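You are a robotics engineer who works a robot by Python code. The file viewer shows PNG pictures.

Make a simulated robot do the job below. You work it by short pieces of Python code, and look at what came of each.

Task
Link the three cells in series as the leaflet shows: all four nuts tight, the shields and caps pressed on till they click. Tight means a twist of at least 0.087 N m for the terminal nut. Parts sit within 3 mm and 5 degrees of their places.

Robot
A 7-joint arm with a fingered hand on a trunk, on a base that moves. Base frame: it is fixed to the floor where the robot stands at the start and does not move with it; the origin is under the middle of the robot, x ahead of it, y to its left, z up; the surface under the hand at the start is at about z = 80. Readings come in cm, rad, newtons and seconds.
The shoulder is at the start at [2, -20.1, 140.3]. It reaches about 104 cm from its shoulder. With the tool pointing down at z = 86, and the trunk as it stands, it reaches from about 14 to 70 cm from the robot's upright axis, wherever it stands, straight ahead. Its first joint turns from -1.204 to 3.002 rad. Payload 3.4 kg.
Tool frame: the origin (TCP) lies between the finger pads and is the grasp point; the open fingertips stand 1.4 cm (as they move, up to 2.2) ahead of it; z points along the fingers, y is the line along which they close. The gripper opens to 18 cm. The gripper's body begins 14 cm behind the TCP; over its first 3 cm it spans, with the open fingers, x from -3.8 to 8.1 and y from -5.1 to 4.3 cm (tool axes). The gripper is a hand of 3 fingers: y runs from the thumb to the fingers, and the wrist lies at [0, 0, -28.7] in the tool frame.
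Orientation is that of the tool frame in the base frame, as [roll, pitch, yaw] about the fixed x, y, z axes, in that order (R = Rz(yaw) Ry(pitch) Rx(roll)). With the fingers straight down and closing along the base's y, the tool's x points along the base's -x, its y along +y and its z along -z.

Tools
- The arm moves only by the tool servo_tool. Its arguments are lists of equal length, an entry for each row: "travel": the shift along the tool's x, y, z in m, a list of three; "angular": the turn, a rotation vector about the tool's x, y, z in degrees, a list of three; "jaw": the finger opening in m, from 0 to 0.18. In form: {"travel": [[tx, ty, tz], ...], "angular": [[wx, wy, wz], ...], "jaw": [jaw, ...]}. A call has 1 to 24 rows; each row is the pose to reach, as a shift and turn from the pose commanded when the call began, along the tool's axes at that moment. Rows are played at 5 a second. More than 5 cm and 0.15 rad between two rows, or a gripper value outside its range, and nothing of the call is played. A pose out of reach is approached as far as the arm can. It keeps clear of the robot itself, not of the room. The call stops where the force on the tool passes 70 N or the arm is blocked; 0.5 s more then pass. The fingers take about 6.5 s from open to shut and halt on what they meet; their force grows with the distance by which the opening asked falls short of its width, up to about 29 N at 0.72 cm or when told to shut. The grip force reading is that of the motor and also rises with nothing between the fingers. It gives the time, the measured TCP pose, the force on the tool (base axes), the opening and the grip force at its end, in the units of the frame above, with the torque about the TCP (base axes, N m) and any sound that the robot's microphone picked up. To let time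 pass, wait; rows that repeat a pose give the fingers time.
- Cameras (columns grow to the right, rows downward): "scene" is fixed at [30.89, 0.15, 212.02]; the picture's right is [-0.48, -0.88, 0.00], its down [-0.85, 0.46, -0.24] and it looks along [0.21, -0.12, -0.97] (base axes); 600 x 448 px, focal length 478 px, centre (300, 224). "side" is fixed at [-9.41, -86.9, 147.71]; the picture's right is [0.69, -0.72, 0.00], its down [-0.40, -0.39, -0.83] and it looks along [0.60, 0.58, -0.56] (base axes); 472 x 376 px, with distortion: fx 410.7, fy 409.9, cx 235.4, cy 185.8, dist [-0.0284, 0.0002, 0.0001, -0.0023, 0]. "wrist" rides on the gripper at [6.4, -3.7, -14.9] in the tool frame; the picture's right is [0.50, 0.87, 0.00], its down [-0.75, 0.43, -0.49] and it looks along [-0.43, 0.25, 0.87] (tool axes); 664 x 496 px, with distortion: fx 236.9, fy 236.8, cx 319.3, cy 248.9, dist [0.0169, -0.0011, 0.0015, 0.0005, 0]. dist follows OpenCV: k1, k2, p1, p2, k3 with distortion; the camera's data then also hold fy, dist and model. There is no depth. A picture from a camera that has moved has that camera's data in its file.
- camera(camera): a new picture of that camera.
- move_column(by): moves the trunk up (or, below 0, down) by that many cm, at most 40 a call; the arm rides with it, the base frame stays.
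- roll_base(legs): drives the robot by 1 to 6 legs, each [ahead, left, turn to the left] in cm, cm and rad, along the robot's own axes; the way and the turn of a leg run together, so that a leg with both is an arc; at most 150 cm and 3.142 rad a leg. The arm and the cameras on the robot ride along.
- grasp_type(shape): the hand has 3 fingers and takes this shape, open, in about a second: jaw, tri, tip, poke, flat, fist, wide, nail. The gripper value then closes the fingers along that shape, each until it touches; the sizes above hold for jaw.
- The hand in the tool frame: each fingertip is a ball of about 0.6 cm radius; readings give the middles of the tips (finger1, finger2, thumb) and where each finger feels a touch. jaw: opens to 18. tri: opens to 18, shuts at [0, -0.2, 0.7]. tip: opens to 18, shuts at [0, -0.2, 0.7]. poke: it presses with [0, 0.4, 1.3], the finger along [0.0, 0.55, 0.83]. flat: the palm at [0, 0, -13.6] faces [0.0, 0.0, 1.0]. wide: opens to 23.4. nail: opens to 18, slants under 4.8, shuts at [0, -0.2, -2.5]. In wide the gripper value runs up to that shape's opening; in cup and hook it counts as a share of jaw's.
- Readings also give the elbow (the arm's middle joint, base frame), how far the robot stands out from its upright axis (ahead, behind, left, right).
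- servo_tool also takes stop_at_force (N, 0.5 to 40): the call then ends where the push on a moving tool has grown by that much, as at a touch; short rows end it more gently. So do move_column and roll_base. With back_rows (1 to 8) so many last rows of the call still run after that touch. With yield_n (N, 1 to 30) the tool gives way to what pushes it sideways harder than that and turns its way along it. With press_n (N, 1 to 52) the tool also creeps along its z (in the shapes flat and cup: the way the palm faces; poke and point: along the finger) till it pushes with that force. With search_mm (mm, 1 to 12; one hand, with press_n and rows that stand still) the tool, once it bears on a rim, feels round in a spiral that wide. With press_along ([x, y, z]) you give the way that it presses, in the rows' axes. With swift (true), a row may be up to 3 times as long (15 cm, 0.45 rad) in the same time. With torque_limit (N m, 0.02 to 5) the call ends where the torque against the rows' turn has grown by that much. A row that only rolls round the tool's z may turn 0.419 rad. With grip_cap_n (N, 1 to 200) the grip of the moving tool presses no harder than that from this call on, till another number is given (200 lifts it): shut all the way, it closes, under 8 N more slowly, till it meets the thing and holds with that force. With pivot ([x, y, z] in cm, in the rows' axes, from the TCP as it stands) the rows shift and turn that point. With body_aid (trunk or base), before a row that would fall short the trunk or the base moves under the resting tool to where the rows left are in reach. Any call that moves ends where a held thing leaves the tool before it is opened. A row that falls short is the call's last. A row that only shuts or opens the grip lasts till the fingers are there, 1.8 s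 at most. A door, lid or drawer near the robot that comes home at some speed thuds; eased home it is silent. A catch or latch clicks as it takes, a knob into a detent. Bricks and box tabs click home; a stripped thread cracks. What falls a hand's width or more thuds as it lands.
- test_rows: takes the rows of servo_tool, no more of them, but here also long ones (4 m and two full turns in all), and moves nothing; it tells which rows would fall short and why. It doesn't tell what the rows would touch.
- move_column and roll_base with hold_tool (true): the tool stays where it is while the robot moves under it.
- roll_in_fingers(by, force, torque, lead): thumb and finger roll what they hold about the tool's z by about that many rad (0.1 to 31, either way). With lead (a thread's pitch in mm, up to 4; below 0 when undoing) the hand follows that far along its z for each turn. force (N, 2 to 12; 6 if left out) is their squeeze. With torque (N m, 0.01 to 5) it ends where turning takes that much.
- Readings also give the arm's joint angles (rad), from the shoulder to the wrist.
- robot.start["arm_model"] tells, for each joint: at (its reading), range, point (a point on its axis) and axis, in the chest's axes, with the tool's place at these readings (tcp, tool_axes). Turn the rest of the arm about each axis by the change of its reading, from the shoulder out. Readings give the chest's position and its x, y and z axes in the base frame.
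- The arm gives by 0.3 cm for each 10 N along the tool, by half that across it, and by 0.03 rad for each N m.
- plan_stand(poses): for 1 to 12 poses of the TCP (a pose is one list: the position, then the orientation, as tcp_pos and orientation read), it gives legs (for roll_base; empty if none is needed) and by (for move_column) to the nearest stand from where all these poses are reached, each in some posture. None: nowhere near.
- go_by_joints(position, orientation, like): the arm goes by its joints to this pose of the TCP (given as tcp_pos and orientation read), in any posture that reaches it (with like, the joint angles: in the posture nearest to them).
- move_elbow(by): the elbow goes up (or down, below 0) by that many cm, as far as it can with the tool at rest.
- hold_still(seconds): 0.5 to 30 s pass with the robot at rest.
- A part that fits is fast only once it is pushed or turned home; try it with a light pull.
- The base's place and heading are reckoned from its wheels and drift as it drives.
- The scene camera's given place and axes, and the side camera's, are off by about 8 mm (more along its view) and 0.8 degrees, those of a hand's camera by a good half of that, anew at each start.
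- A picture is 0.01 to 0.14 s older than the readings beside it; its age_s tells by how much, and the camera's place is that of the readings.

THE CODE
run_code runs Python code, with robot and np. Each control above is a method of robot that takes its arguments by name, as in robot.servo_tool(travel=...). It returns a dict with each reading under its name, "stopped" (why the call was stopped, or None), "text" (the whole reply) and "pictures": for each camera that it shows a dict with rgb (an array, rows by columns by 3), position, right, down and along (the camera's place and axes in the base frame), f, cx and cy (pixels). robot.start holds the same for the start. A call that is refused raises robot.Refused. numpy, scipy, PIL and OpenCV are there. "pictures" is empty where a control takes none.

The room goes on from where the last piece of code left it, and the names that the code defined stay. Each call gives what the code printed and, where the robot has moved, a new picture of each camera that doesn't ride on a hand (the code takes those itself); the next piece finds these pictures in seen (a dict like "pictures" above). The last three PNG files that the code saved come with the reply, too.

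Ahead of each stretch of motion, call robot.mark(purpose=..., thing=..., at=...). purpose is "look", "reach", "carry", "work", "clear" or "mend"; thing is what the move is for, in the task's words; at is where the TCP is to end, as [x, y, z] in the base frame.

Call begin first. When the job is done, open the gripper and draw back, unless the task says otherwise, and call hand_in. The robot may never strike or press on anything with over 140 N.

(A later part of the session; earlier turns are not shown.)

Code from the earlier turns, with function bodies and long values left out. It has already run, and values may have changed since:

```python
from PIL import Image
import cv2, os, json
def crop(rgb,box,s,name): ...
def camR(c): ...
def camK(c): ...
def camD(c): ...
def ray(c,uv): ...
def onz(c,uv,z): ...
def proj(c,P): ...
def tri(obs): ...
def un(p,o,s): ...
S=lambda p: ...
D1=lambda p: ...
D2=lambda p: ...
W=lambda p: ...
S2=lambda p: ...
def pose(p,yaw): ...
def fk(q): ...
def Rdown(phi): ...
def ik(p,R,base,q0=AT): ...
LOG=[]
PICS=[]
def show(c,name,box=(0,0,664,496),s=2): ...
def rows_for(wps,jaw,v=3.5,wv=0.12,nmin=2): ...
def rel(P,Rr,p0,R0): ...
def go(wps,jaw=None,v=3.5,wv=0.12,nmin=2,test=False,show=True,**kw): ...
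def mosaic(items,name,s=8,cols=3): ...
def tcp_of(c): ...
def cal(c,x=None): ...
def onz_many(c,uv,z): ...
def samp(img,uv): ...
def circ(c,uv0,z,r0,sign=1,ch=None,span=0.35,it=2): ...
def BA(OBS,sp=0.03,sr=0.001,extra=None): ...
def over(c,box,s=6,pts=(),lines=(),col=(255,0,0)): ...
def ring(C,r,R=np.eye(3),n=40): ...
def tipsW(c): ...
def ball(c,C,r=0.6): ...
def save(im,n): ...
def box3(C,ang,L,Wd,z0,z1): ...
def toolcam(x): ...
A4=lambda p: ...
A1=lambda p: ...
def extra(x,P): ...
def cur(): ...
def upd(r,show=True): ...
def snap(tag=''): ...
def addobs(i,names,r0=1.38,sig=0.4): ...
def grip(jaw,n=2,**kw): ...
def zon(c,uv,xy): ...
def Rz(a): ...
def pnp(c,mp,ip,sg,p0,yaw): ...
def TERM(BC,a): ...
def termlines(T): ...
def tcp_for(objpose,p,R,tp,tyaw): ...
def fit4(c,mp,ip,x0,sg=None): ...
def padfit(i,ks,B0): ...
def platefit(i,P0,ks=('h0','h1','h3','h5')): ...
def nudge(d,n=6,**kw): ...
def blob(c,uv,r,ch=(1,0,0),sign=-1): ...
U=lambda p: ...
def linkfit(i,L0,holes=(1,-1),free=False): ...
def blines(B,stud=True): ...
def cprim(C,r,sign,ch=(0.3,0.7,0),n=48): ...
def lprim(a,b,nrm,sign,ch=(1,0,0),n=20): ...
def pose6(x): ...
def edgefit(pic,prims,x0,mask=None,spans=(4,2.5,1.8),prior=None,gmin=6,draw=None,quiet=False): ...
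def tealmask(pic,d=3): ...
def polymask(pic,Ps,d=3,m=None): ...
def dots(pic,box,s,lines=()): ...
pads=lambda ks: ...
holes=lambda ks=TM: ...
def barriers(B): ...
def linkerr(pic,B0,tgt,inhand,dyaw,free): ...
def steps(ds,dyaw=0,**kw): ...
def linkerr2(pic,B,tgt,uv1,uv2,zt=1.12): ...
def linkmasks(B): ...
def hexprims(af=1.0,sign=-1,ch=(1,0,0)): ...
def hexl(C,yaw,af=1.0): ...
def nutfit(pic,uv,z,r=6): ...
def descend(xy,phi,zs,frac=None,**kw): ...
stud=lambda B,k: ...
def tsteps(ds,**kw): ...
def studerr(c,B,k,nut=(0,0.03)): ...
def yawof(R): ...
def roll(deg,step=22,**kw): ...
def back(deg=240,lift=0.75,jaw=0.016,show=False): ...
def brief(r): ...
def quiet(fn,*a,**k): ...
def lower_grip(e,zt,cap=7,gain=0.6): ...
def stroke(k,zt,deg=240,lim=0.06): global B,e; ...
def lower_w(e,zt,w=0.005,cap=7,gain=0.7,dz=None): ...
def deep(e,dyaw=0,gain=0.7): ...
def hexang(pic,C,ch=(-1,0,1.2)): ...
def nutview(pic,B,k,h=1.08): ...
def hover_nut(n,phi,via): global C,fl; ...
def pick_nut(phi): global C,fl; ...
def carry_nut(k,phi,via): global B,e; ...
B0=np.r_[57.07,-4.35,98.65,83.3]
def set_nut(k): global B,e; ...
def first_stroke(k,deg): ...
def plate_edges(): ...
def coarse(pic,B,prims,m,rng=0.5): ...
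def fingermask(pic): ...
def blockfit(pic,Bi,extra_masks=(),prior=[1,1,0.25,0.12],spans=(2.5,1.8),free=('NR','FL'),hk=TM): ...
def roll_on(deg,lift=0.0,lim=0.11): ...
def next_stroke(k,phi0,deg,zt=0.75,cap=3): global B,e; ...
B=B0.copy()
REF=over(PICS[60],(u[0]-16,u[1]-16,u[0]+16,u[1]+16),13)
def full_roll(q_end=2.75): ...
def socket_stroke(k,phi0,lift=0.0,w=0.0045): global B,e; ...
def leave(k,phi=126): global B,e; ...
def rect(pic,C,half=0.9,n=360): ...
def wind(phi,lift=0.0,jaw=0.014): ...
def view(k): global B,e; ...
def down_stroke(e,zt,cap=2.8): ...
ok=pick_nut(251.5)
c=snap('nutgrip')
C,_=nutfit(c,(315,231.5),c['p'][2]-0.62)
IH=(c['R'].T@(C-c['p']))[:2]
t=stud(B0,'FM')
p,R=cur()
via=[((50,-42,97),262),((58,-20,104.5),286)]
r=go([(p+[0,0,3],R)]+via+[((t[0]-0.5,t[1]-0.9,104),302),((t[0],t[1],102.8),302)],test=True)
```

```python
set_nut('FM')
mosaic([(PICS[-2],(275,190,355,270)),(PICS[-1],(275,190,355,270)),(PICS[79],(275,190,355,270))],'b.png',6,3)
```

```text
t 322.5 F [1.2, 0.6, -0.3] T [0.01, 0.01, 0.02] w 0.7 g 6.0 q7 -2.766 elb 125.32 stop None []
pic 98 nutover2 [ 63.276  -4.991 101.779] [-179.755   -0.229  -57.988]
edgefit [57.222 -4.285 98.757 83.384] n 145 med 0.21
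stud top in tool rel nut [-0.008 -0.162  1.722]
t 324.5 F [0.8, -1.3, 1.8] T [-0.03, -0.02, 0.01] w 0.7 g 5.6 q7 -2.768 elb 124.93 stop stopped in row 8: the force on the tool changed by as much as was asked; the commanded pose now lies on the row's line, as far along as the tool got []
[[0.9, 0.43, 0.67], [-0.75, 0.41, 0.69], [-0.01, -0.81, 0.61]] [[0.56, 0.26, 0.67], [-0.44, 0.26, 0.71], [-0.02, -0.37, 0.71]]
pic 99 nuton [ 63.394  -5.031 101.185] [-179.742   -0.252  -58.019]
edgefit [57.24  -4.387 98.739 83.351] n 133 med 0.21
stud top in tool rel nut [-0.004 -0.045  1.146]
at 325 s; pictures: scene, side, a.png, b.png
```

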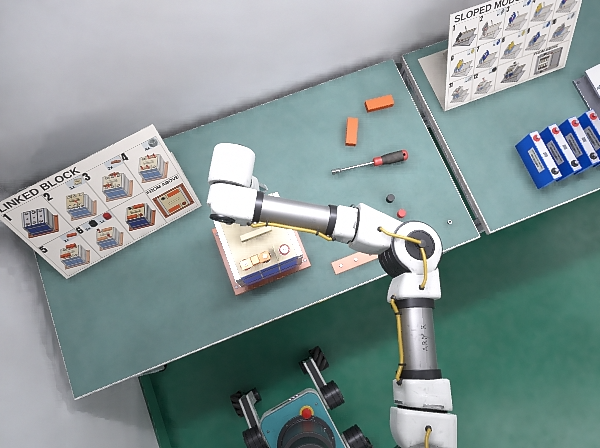

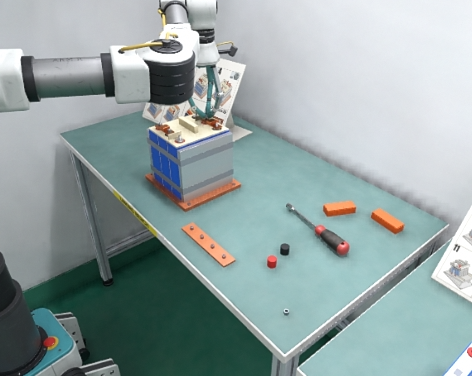

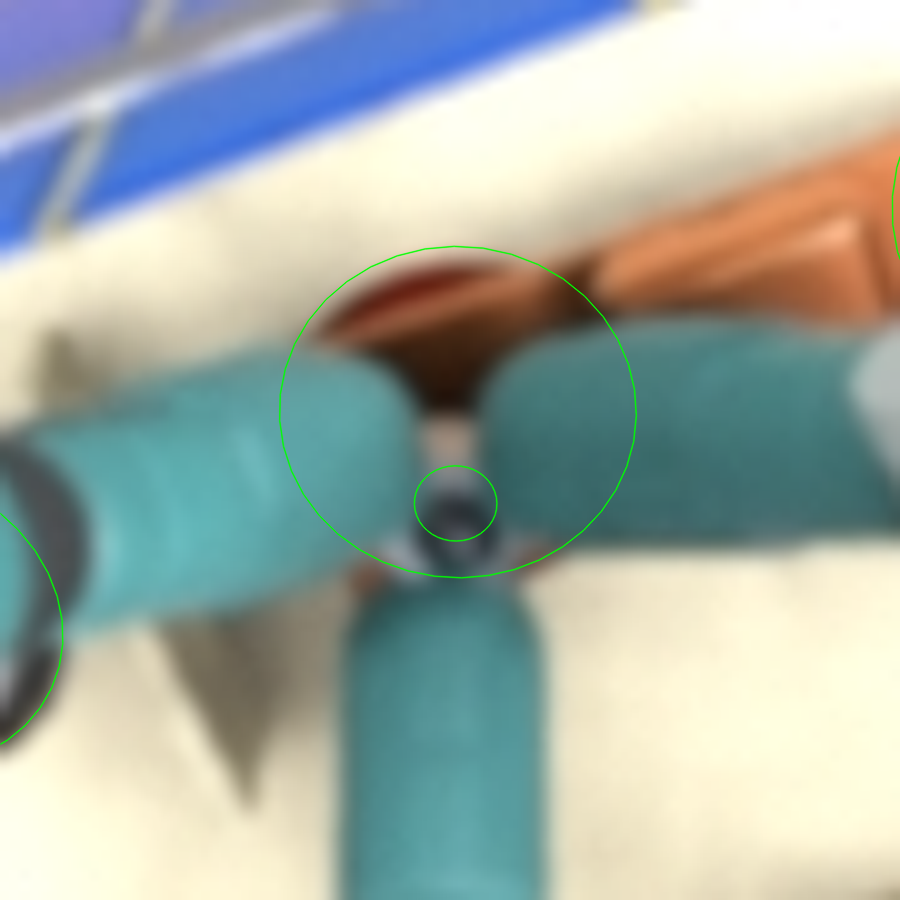

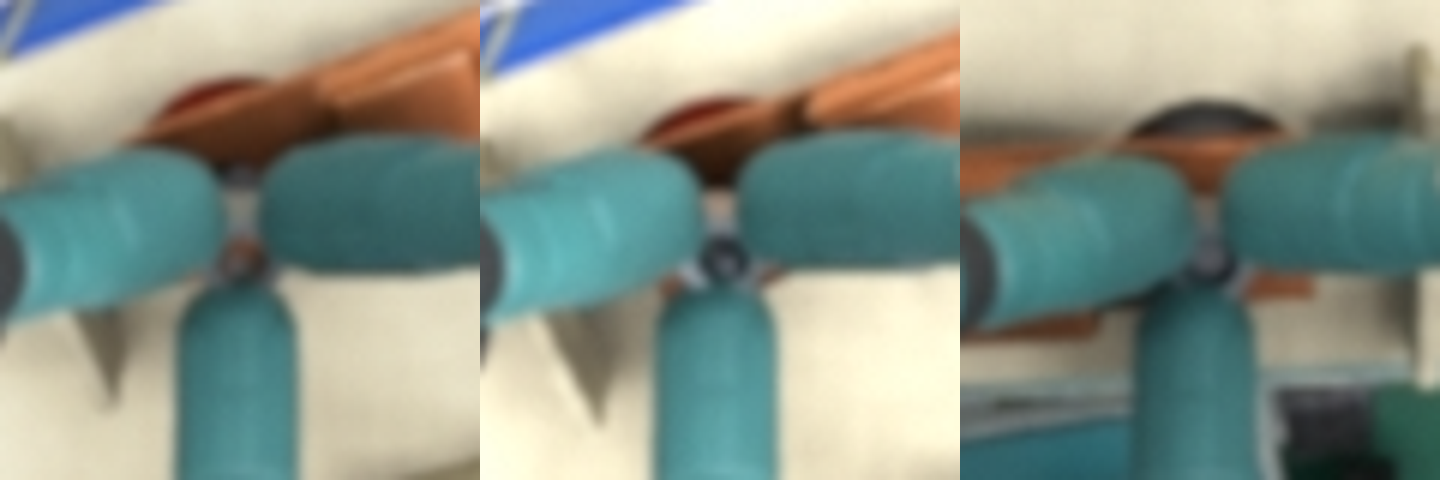

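```python
r=quiet(steps,[(0.02,-0.04,-z) for z in (0.08,0.18,0.28,0.38,0.48)],stop_at_force=2.5);brief(r);print(r['fingertips'],r.get('touch'))
c=snap('nuton');B,e=studerr(c,B,'FM',IH)
mosaic([(PICS[-2],(275,190,355,270)),(PICS[-1],(275,190,355,270)),(PICS[79],(275,190,355,270))],'b.png',6,3)
```

```text
t 326.2 F [-0.5, -0.1, 2.9] T [0.02, 0.0, 0.02] w 0.7 g 6.1 q7 -2.773 elb 124.91 stop stopped in row 5: the force on the tool changed by as much as was asked; the commanded pose now lies on the row's line, as far along as the tool got []
[[0.9, 0.43, 0.67], [-0.75, 0.36, 0.68], [-0.01, -0.81, 0.61]] [[0.5, 0.23, 0.73], [-0.53, 0.18, 0.7], [-0.01, -0.43, 0.66]]
pic 100 nuton [ 63.37   -5.153 101.203] [-179.752   -0.19   -57.801]
edgefit [57.195 -4.464 98.836 83.472] n 133 med 0.2
stud top in tool rel nut [-0.062 -0.059  1.067]
at 326 s; pictures: scene, side, a.png, b.png
```

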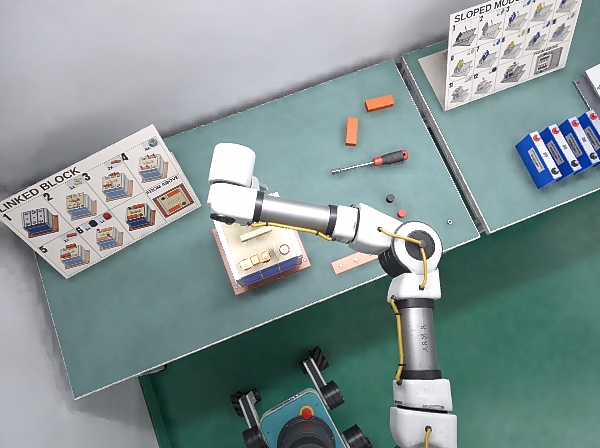

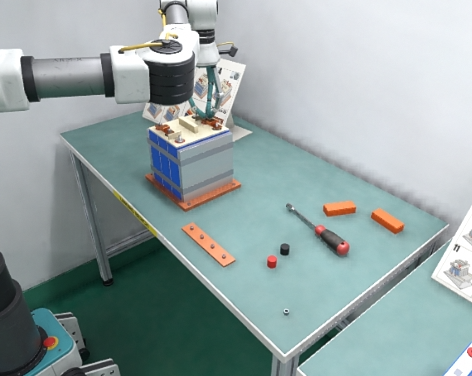

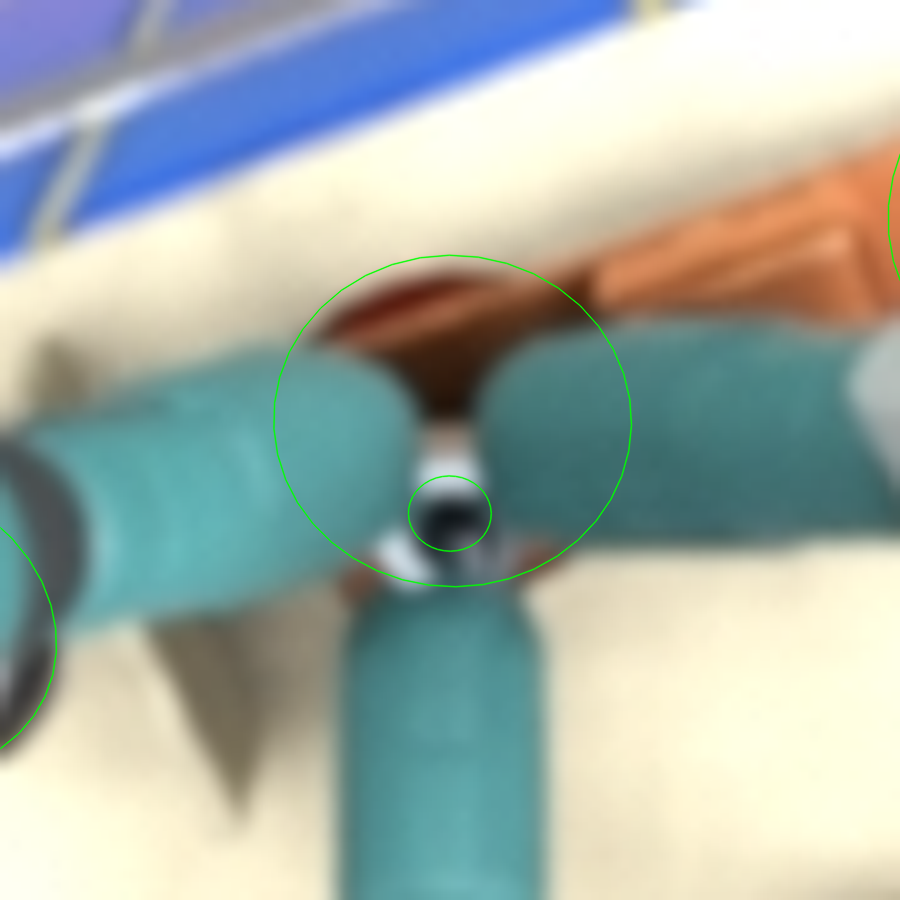

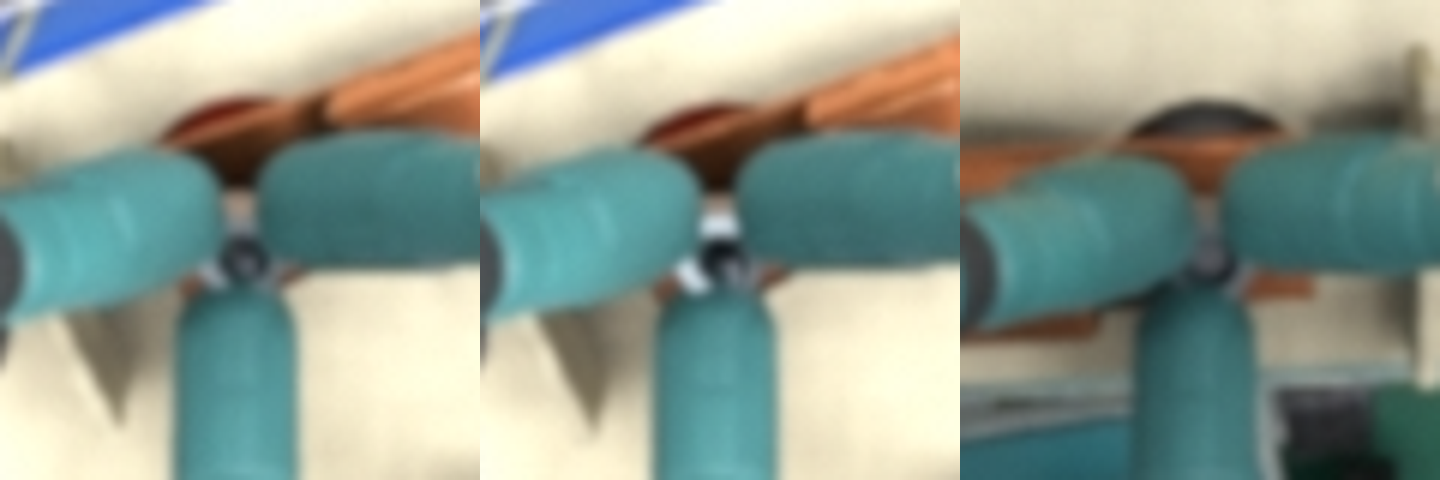

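```python
bx=(295,212,335,252)
def enh(c,box,s=10,gam=0.7):
    im=np.array(Image.fromarray(c['rgb']).crop(box).resize(((box[2]-box[0])*s,(box[3]-box[1])*s),Image.LANCZOS)).astype(float)
    return (255*(im/255)**gam).astype(np.uint8)
def grid(ims,cols,name):
    h=max(i.shape[0] for i in ims);w=max(i.shape[1] for i in ims);rows=(len(ims)+cols-1)//cols
    M=np.zeros((h*rows,w*cols,3),np.uint8)
    for k,i in enumerate(ims): M[(k//cols)*h:(k//cols)*h+i.shape[0],(k%cols)*w:(k%cols)*w+i.shape[1]]=i
    save(M,name)
ims=[]
for i in (35,38,39,40,76,77,78,79,96,98,99,100):
    im=enh(PICS[i],bx,9);cv2.putText(im,str(i),(5,20),0,0.7,(255,0,0),2);cv2.drawMarker(im,(180,190),(255,0,0),0,10,1);ims.append(im)
grid(ims,4,'a.png')
for i in (38,39,40,78,79,98,99,100):
    k='NL' if i<50 else 'NM' if i<90 else 'FM'
    Bk=quiet(blockfit,PICS[i],B0);print(i,PICS[i]['p'],Bk,PICS[i]['R'].T@(stud(Bk,k)+[0,0,1.3]-PICS[i]['p']),PICS[i]['tips'].tolist())
for l in LOG:
    if 100<l['time']<125 or 217<l['time']<227 or l['time']>320: print(l['time'],l['tcp_pos'],l['ft_force'],l['gripper_width'],l.get('touch'),(l['stopped'] or '')[:30])
```

```text
38 [ 51.494   1.349 101.523] [56.928 -4.399 98.676 83.362] [-0.054 -0.08   1.546] [[0.85, 0.47, 0.7], [-0.82, 0.54, 0.66], [0.0, -0.88, 0.67]]
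39 [ 51.61    1.473 100.814] [57.015 -4.241 98.786 83.384] [-0.01  -0.092  0.728] [[0.67, 0.38, 0.64], [-0.82, 0.54, 0.66], [-0.03, -0.86, 0.69]]
40 [ 51.711   1.335 100.557] [57.115 -4.343 98.652 83.336] [ 0.026 -0.073  0.605] [[0.77, 0.39, 0.5], [-0.82, 0.54, 0.66], [-0.03, -0.86, 0.69]]
78 [ 51.119  -3.565 101.637] [57.125 -4.451 98.659 83.277] [0.06  0.167 1.678] [[0.96, 0.51, 0.79], [-0.83, 0.47, 0.69], [-0.01, -0.69, 0.7]]
79 [ 51.09   -3.555 100.73 ] [57.075 -4.456 98.645 83.34 ] [0.064 0.197 0.784] [[0.96, 0.51, 0.79], [-0.9, 0.54, 0.71], [-0.01, -0.69, 0.7]]
98 [ 63.276  -4.991 101.779] [57.221 -4.284 98.755 83.385] [-0.008  0.001  1.724] [[0.72, 0.55, 0.71], [-0.75, 0.41, 0.69], [-0.01, -0.81, 0.61]]
99 [ 63.394  -5.031 101.185] [57.242 -4.386 98.74  83.357] [-0.003  0.116  1.144] [[0.9, 0.43, 0.67], [-0.75, 0.41, 0.69], [-0.01, -0.81, 0.61]]
100 [ 63.37   -5.153 101.203] [57.187 -4.463 98.829 83.481] [-0.067  0.11   1.073] [[0.9, 0.43, 0.67], [-0.75, 0.36, 0.68], [-0.01, -0.81, 0.61]]
116.5 [51.48, 1.39, 101.36] [-0.7, 0.7, -0.1] 0.0 None the grip shut on nothing
117.7 [51.45, 1.34, 101.32] [0.5, 0.9, -0.1] 1.49 None 
118.5 [51.56, 1.33, 100.7] [-0.2, 0.0, 0.0] 1.49 None 
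120.1 [51.59, 1.32, 100.66] [-0.1, 0.1, 0.1] 0.69 [[0.38, 0.27, 0.68], [-0.44, 0.34, 0.73], [-0.07, -0.51, 0.67]] 
124.3 [51.61, 1.35, 100.7] [1.9, -0.1, -0.3] 0.59 [[0.36, 0.25, 0.73], [-0.54, 0.16, 0.7], [-0.04, -0.54, 0.69]] 
217.7 [50.97, -3.73, 102.94] [0.0, 0.1, -0.6] 0.51 [[0.47, 0.25, 0.7], [-0.56, 0.23, 0.65], [0.03, -0.29, 0.68]] 
218.8 [51.23, -3.51, 101.75] [-0.3, 0.2, -0.1] 0.4 [[0.54, 0.32, 0.8], [-0.56, 0.33, 0.67], [-0.03, -0.36, 0.69]] 
221.3 [51.12, -3.46, 100.84] [-1.3, -1.0, 1.5] 0.4 [[0.54, 0.27, 0.86], [-0.44, 0.28, 0.71], [-0.18, -0.61, 0.81]] stopped in row 10: the force o
225.9 [50.95, -3.46, 100.71] [-1.8, -0.3, 2.9] 0.58 [[0.55, 0.33, 0.71], [-0.55, 0.13, 0.67], [0.1, -0.51, 0.8]] 
321.4 [62.94, -4.81, 102.8] [-0.4, 0.5, 0.2] 0.7 [[0.52, 0.3, 0.71], [-0.55, 0.29, 0.73], [-0.01, -0.33, 0.7]] 
322.5 [63.31, -5.02, 101.78] [1.2, 0.6, -0.3] 0.7 [[0.57, 0.34, 0.7], [-0.53, 0.33, 0.66], [-0.03, -0.42, 0.76]] 
324.5 [63.41, -5.12, 101.2] [0.8, -1.3, 1.8] 0.7 [[0.56, 0.26, 0.67], [-0.44, 0.26, 0.71], [-0.02, -0.37, 0.71]] stopped in row 8: the force on
326.2 [63.38, -5.12, 101.24] [-0.5, -0.1, 2.9] 0.7 [[0.5, 0.23, 0.73], [-0.53, 0.18, 0.7], [-0.01, -0.43, 0.66]] stopped in row 5: the force on
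at 326 s; pictures: a.png
```

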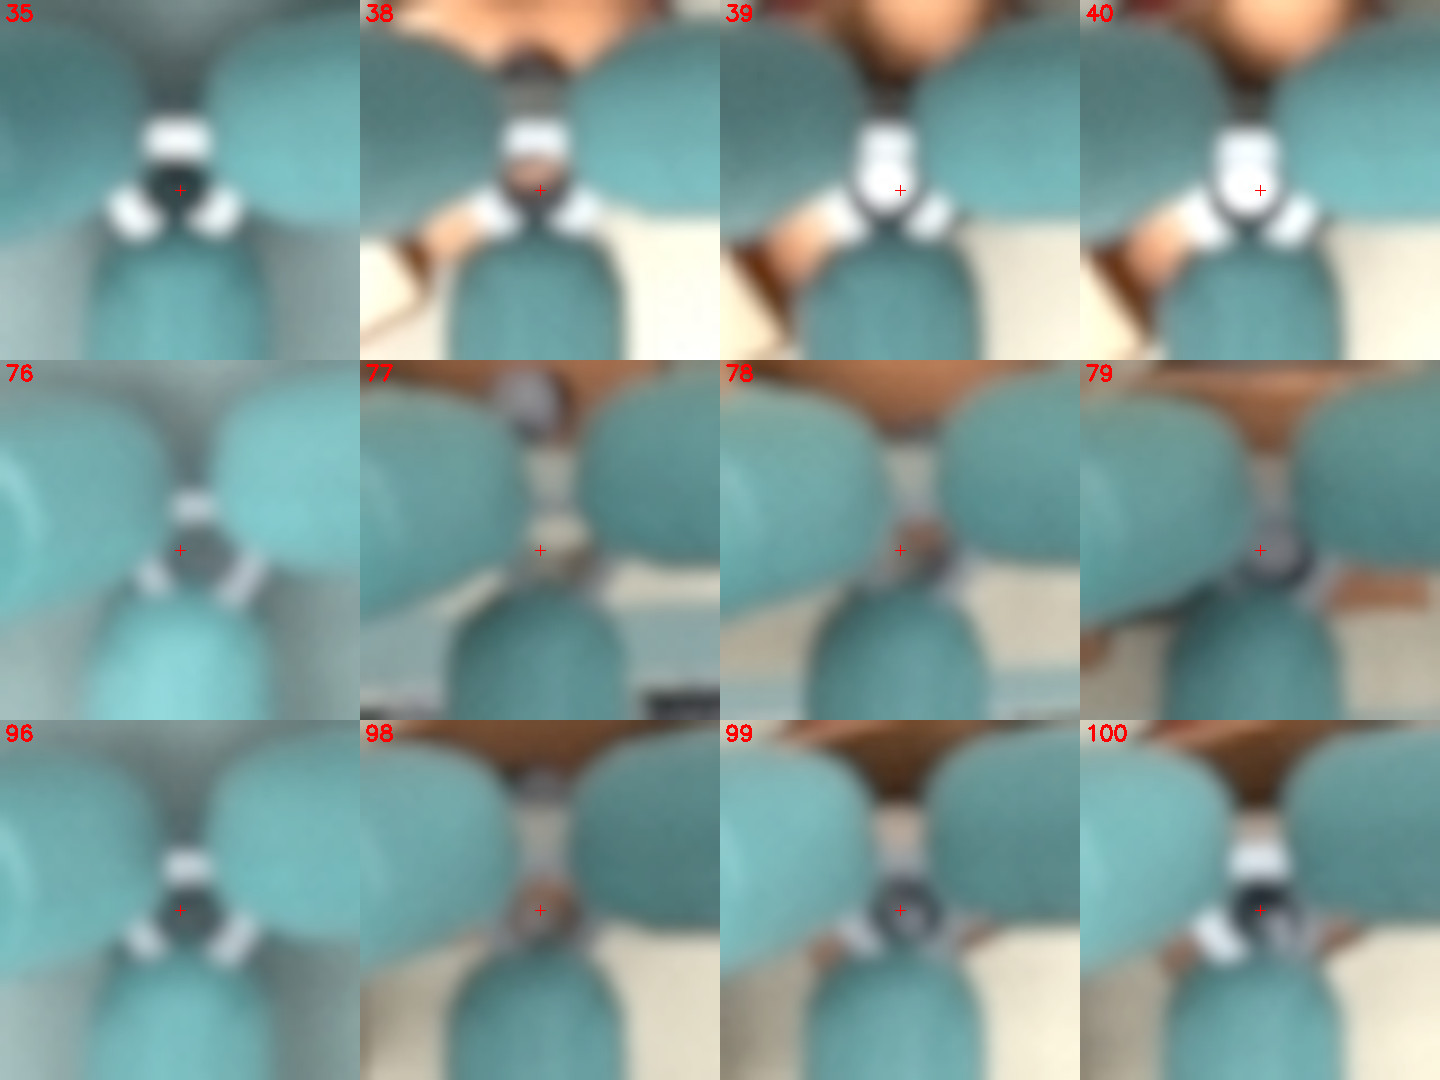

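```python
r=quiet(tsteps,[(-0.07,-0.025,-0.02)]+[(-0.14,-0.05,-0.02)]*6,press_n=1.5);brief(r);print(r['fingertips'],r.get('touch'))
c=snap('nuton');B,e=studerr(c,B,'FM',IH)
def closeups(idx,name='b.png',bx=(295,212,335,252),cols=4):
    ims=[]
    for i in idx:
        im=enh(PICS[i],bx,9);cv2.putText(im,str(i),(5,20),0,0.7,(255,0,0),2);cv2.drawMarker(im,(180,190),(255,0,0),0,10,1);ims.append(im)
    grid(ims,cols,name)
closeups((98,99,100,-1))
```

```text
t 327.9 F [-1.4, -0.3, 0.5] T [-0.01, 0.03, -0.01] w 0.65 g 5.8 q7 -2.768 elb 124.95 stop None []
[[0.84, 0.54, 0.71], [-0.88, 0.4, 0.72], [-0.01, -0.81, 0.61]] [[0.56, 0.25, 0.64], [-0.51, 0.31, 0.67], [-0.06, -0.39, 0.62]]
pic 101 nuton [ 63.274  -4.942 101.079] [-179.803   -0.252  -57.912]
edgefit [57.163 -4.388 98.779 83.401] n 143 med 0.22
stud top in tool rel nut [ 0.092 -0.038  1.   ]
at 328 s; pictures: scene, side, a.png, b.png
```

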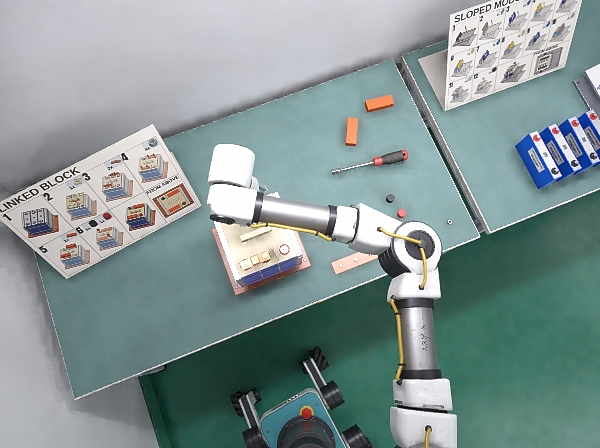

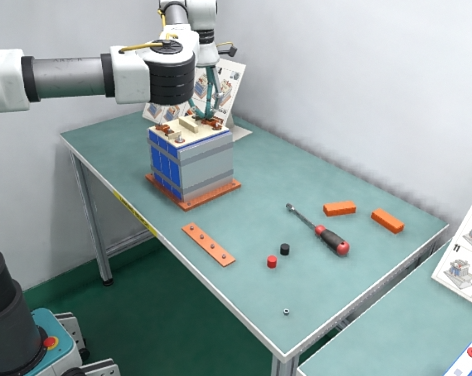

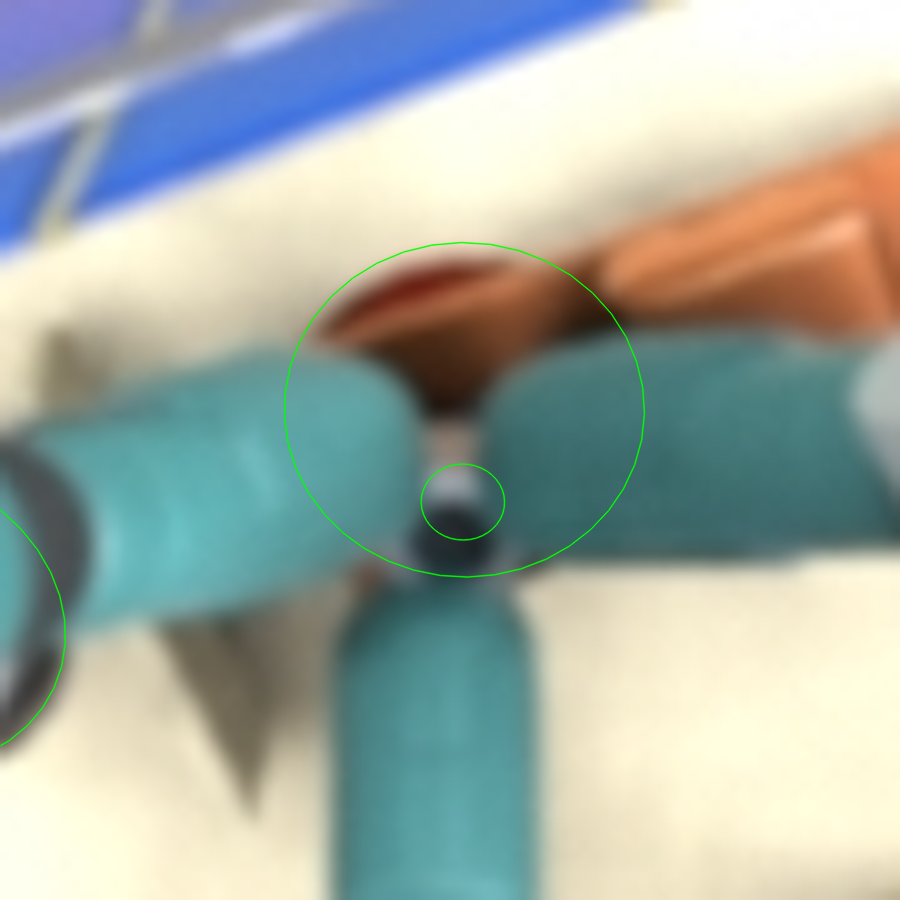

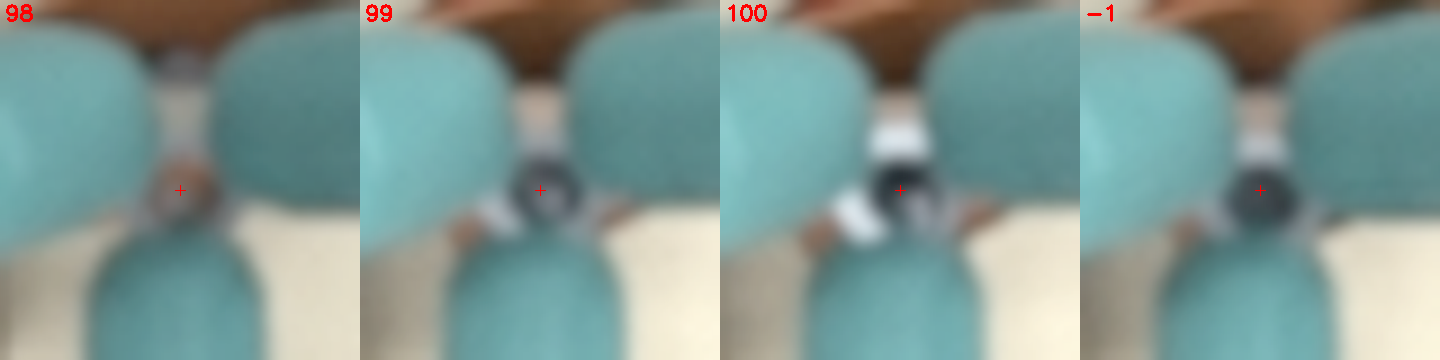

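```python
r=quiet(tsteps,[(0.04,-0.01,0.05)]+[(0.04,-0.01,0.1)]*6,press_n=2.5);brief(r);print(r['fingertips'],r.get('touch'))
c=snap('nuton');B,e=studerr(c,B,'FM',IH)
closeups((79,100,101,-1))
```

```text
t 329.5 F [-2.3, -0.1, 2.5] T [-0.03, 0.02, -0.01] w 0.63 g 6.0 q7 -2.768 elb 124.6 stop None []
[[0.84, 0.54, 0.71], [-0.93, 0.44, 0.71], [-0.01, -0.81, 0.61]] [[0.61, 0.38, 0.89], [-0.46, 0.34, 0.73], [-0.05, -0.35, 0.69]]
pic 102 nuton [ 63.271  -4.996 100.677] [-179.733   -0.326  -57.932]
edgefit [57.161 -4.394 98.609 83.413] n 138 med 0.22
stud top in tool rel nut [ 0.051 -0.065  0.768]
at 330 s; pictures: scene, side, a.png, b.png
```

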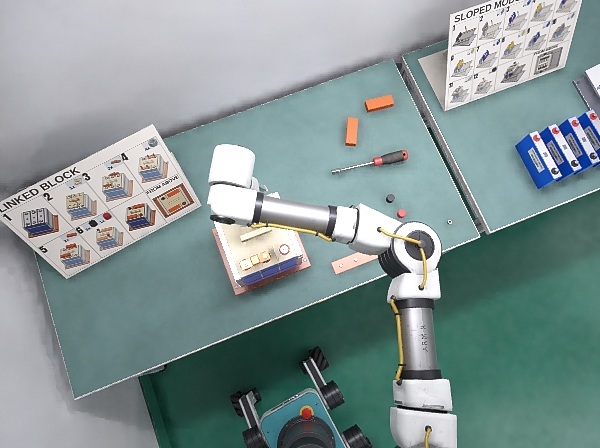

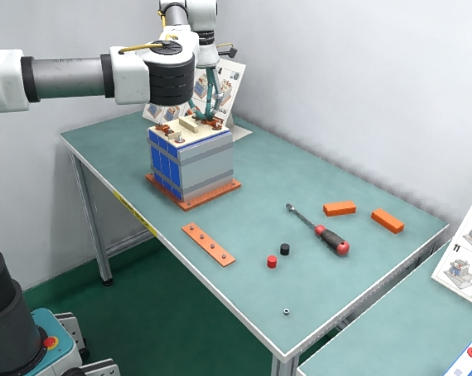

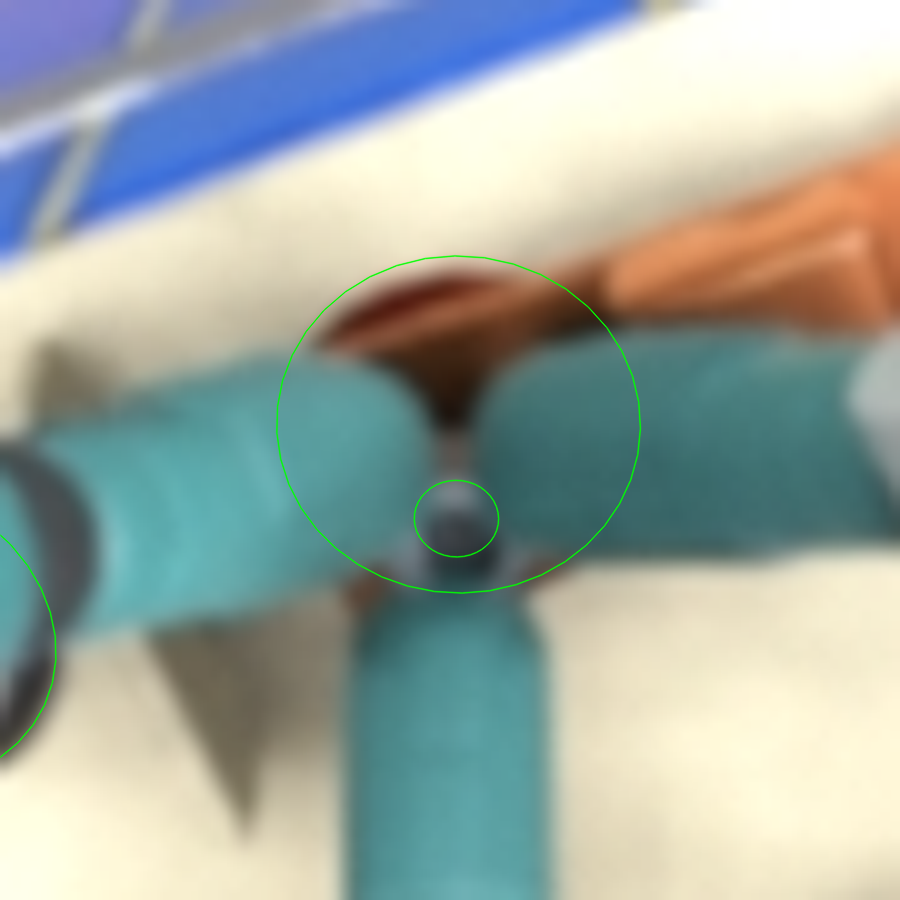

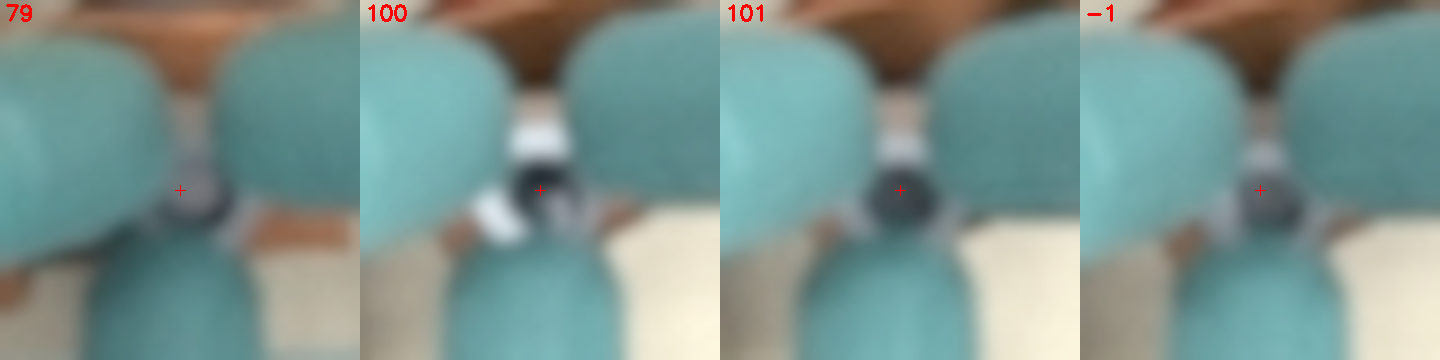

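```python
r=first_stroke('FM',314)
c=snap('stroke');B,e=studerr(c,B,'FM');closeups((102,-1))
```

```text
t 334.1 F [-1.2, -0.8, 1.6] T [-0.03, 0.01, 0.02] w 0.46 g 4.8 q7 2.628 elb 115.71 stop None []
[[0.77, 0.48, 0.6], [-1.03, 0.42, 0.67], [-0.02, -0.87, 0.84]] [[0.33, 0.17, 0.76], [-0.59, 0.21, 0.72], [0.01, -0.38, 0.78]]
pic 103 stroke [ 63.227  -5.021 100.614] [179.778   0.085 -11.992]
edgefit [57.202 -4.281 98.792 83.165] n 145 med 0.28
stud top in tool rel nut [ 0.029 -0.052  0.522]
at 334 s; pictures: scene, side, a.png, b.png
```

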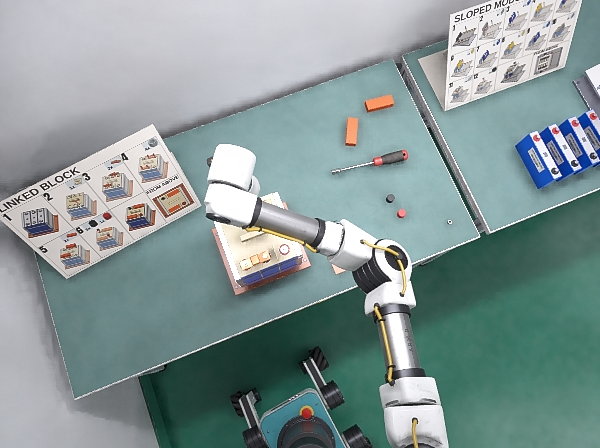

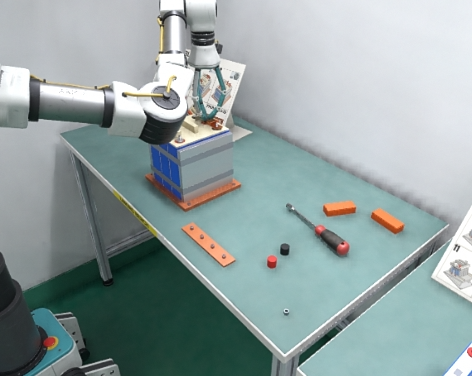

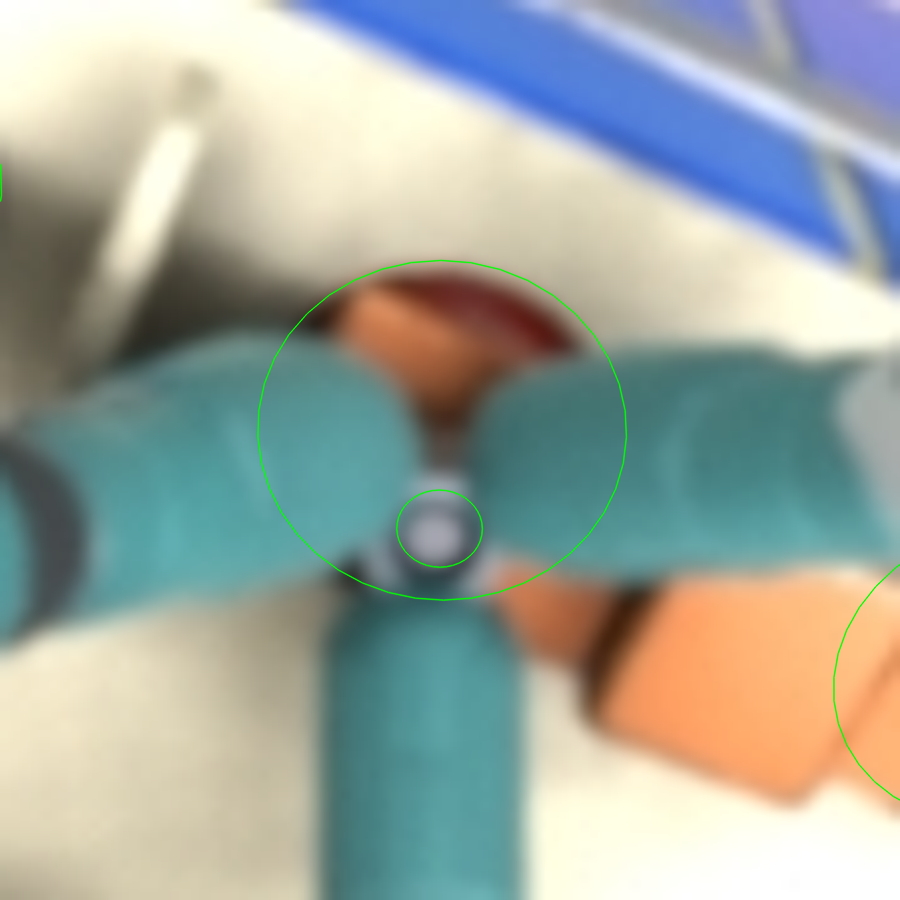

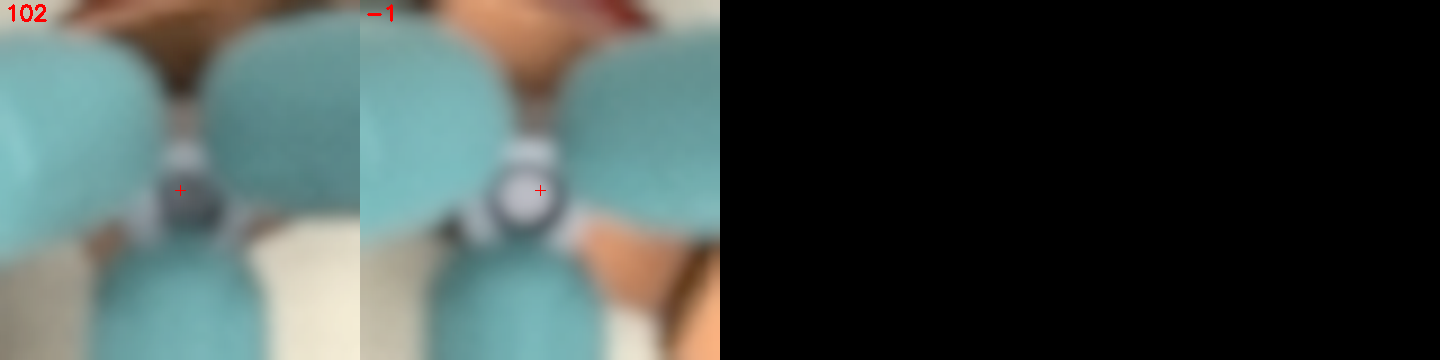

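```python
VIEWS=[]
for zt in (0.78,0.75):
    wind(302,0.8);view('FM');r=down_stroke(e,zt)
    if r['stopped']: break
else:
    wind(302,0.8);view('FM')
print(type(REF),getattr(REF,'shape',None))
grid(VIEWS+[REF],4,'b.png')
```

```text
t 338.1 F [-0.6, 0.4, -0.3] T [-0.02, 0.01, 0.03] w 1.51 g 0.2 q7 -2.761 elb 125.8 stop None []
pic 104 top [ 63.165  -5.091 101.413] [179.986  -0.158 -58.258]
edgefit [57.114 -4.467 98.855 83.449] n 171 med 0.23
stud top in tool rel nut [0.062 0.    1.258]
t 339.8 F [-1.2, -0.3, 1.7] T [0.02, -0.01, -0.05] w 0.82 g 2.6 q7 -2.759 elb 125.34 stop None []
[[0.78, 0.4, 0.7], [-0.85, 0.42, 0.63], [-0.07, -0.72, 0.61]] [[0.4, 0.29, 1.11], [-0.45, 0.42, 0.96], [-0.14, -0.48, 1.01]]
t 344.0 F [-2.1, -1.0, 7.1] T [0.0, 0.04, -0.03] w 0.49 g 3.1 q7 2.726 elb 122.13 stop None []
[[0.58, 0.3, 0.6], [-0.52, 0.38, 0.56], [-0.06, -0.54, 0.59]] [None, [-0.39, 0.22, 1.03], [-0.04, -0.48, 1.16]]
t 347.9 F [-0.7, -0.3, -0.3] T [-0.02, 0.02, -0.01] w 1.37 g 0.1 q7 -2.766 elb 125.6 stop None []
pic 105 top [ 63.179  -5.136 101.678] [-179.815   -0.272  -57.834]
edgefit [57.144 -4.507 98.766 83.636] n 174 med 0.22
stud top in tool rel nut [ 0.046 -0.023  1.612]
t 349.5 F [-0.7, -0.1, 1.2] T [0.05, 0.0, 0.01] w 0.73 g 3.0 q7 -2.768 elb 125.52 stop None []
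[[0.67, 0.45, 0.66], [-1.02, 0.51, 0.71], [-0.02, -0.79, 0.72]] [[0.41, 0.15, 0.92], [-0.56, 0.24, 0.92], [0.06, -0.4, 0.91]]
t 353.7 F [-3.4, -0.3, 4.4] T [-0.01, 0.08, 0.03] w 0.52 g 2.7 q7 2.73 elb 121.67 stop None []
[[0.58, 0.26, 0.58], [-0.54, 0.39, 0.55], [0.0, -0.52, 0.58]] [None, [-0.47, 0.14, 1.19], [0.16, -0.46, 1.03]]
t 357.6 F [0.2, 0.1, 0.2] T [-0.03, -0.03, 0.01] w 1.43 g 0.0 q7 -2.77 elb 125.48 stop None []
pic 106 top [ 63.253  -4.993 101.549] [-179.797   -0.165  -58.077]
edgefit [57.036 -4.354 98.716 83.362] n 175 med 0.22
stud top in tool rel nut [-0.031  0.145  1.532]
<class 'numpy.ndarray'> (416, 416, 3)
at 358 s; pictures: scene, side, a.png, b.png
```

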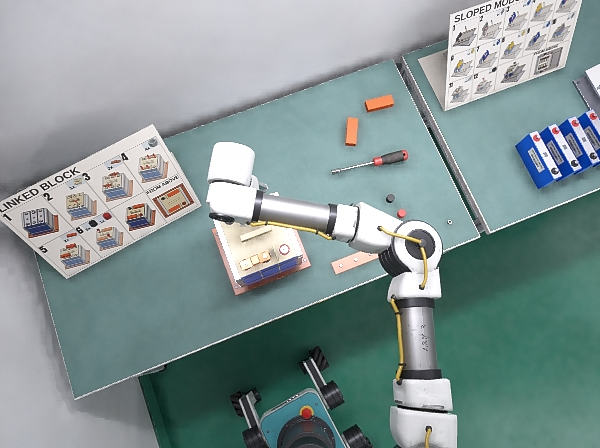

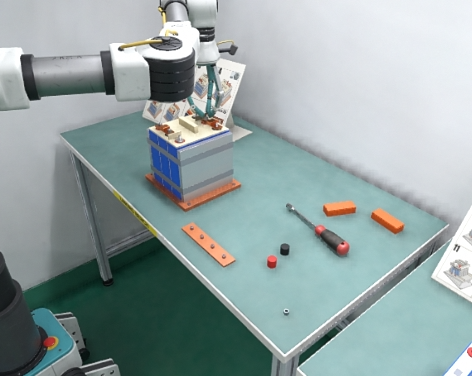

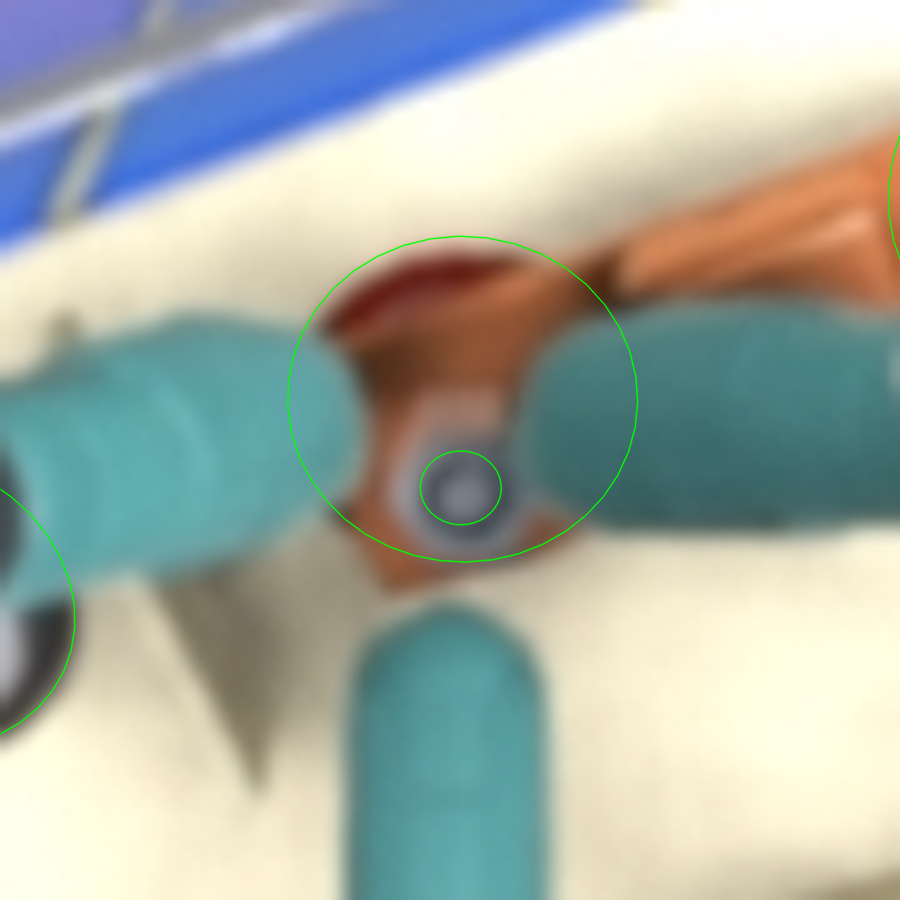

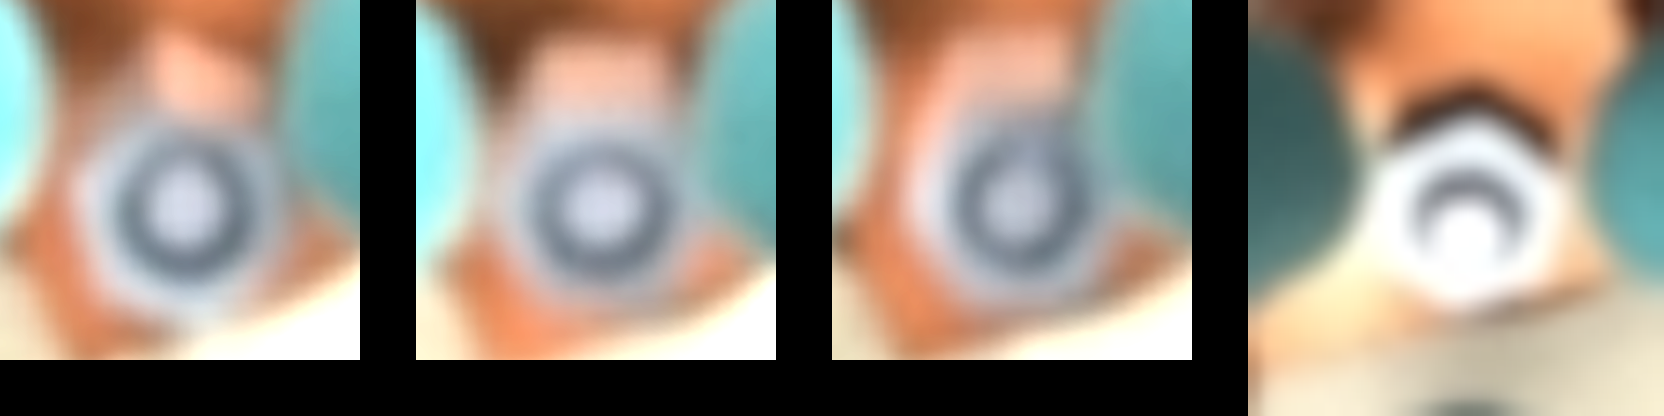

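```python
for zt in (0.6,0.56):
    r=down_stroke(e,zt)
    if r['stopped']: break
    wind(302,0.7);view('FM')
grid(VIEWS+[REF],4,'b.png')
```

```text
t 359.3 F [-1.1, 0.4, 2.1] T [-0.01, 0.01, 0.01] w 0.85 g 3.1 q7 -2.766 elb 124.95 stop None []
[[0.81, 0.38, 0.55], [-0.9, 0.64, 0.72], [-0.01, -0.82, 0.73]] [[0.32, 0.18, 0.85], [-0.63, 0.31, 0.91], [0.05, -0.42, 0.91]]
t 363.4 F [-2.6, 0.1, 5.7] T [0.03, 0.05, 0.0] w 0.55 g 2.6 q7 2.728 elb 121.46 stop None []
[[0.58, 0.24, 0.6], [-0.54, 0.42, 0.63], [0.03, -0.59, 0.64]] [None, [-0.29, 0.21, 0.9], [-0.05, -0.44, 0.96]]
t 367.4 F [-0.1, 0.7, -0.5] T [-0.01, -0.04, 0.03] w 1.48 g 0.0 q7 -2.765 elb 125.92 stop None []
pic 107 top [ 63.272  -5.187 101.632] [-179.84    -0.338  -57.813]
edgefit [57.183 -4.452 98.85  83.426] n 182 med 0.26
stud top in tool rel nut [-0.055 -0.021  1.482]
t 369.2 F [0.0, 1.1, 4.4] T [-0.05, 0.04, 0.02] w 0.78 g 3.1 q7 -2.765 elb 125.52 stop None []
[[0.78, 0.4, 0.55], [-0.9, 0.5, 0.64], [-0.01, -0.92, 0.7]] [[0.64, 0.5, 0.94], [-0.53, 0.31, 0.86], [-0.04, -0.44, 0.88]]
t 373.4 F [-1.6, -0.8, 6.0] T [0.03, 0.0, -0.01] w 0.77 g 3.3 q7 2.731 elb 122.32 stop None []
[[0.52, 0.3, 0.47], [-0.84, 0.45, 0.73], [-0.03, -0.74, 0.63]] [[0.33, 0.34, 0.92], [-0.56, 0.34, 0.99], [0.05, -0.51, 0.96]]
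t 377.4 F [0.7, 0.6, -0.7] T [-0.01, -0.02, -0.03] w 1.59 g 0.0 q7 -2.765 elb 125.56 stop None []
pic 108 top [ 63.17   -5.194 101.128] [-179.834   -0.101  -57.985]
edgefit [57.137 -4.543 98.749 83.44 ] n 174 med 0.28
stud top in tool rel nut [ 0.051 -0.025  1.079]
at 377 s; pictures: scene, side, a.png, b.png
```

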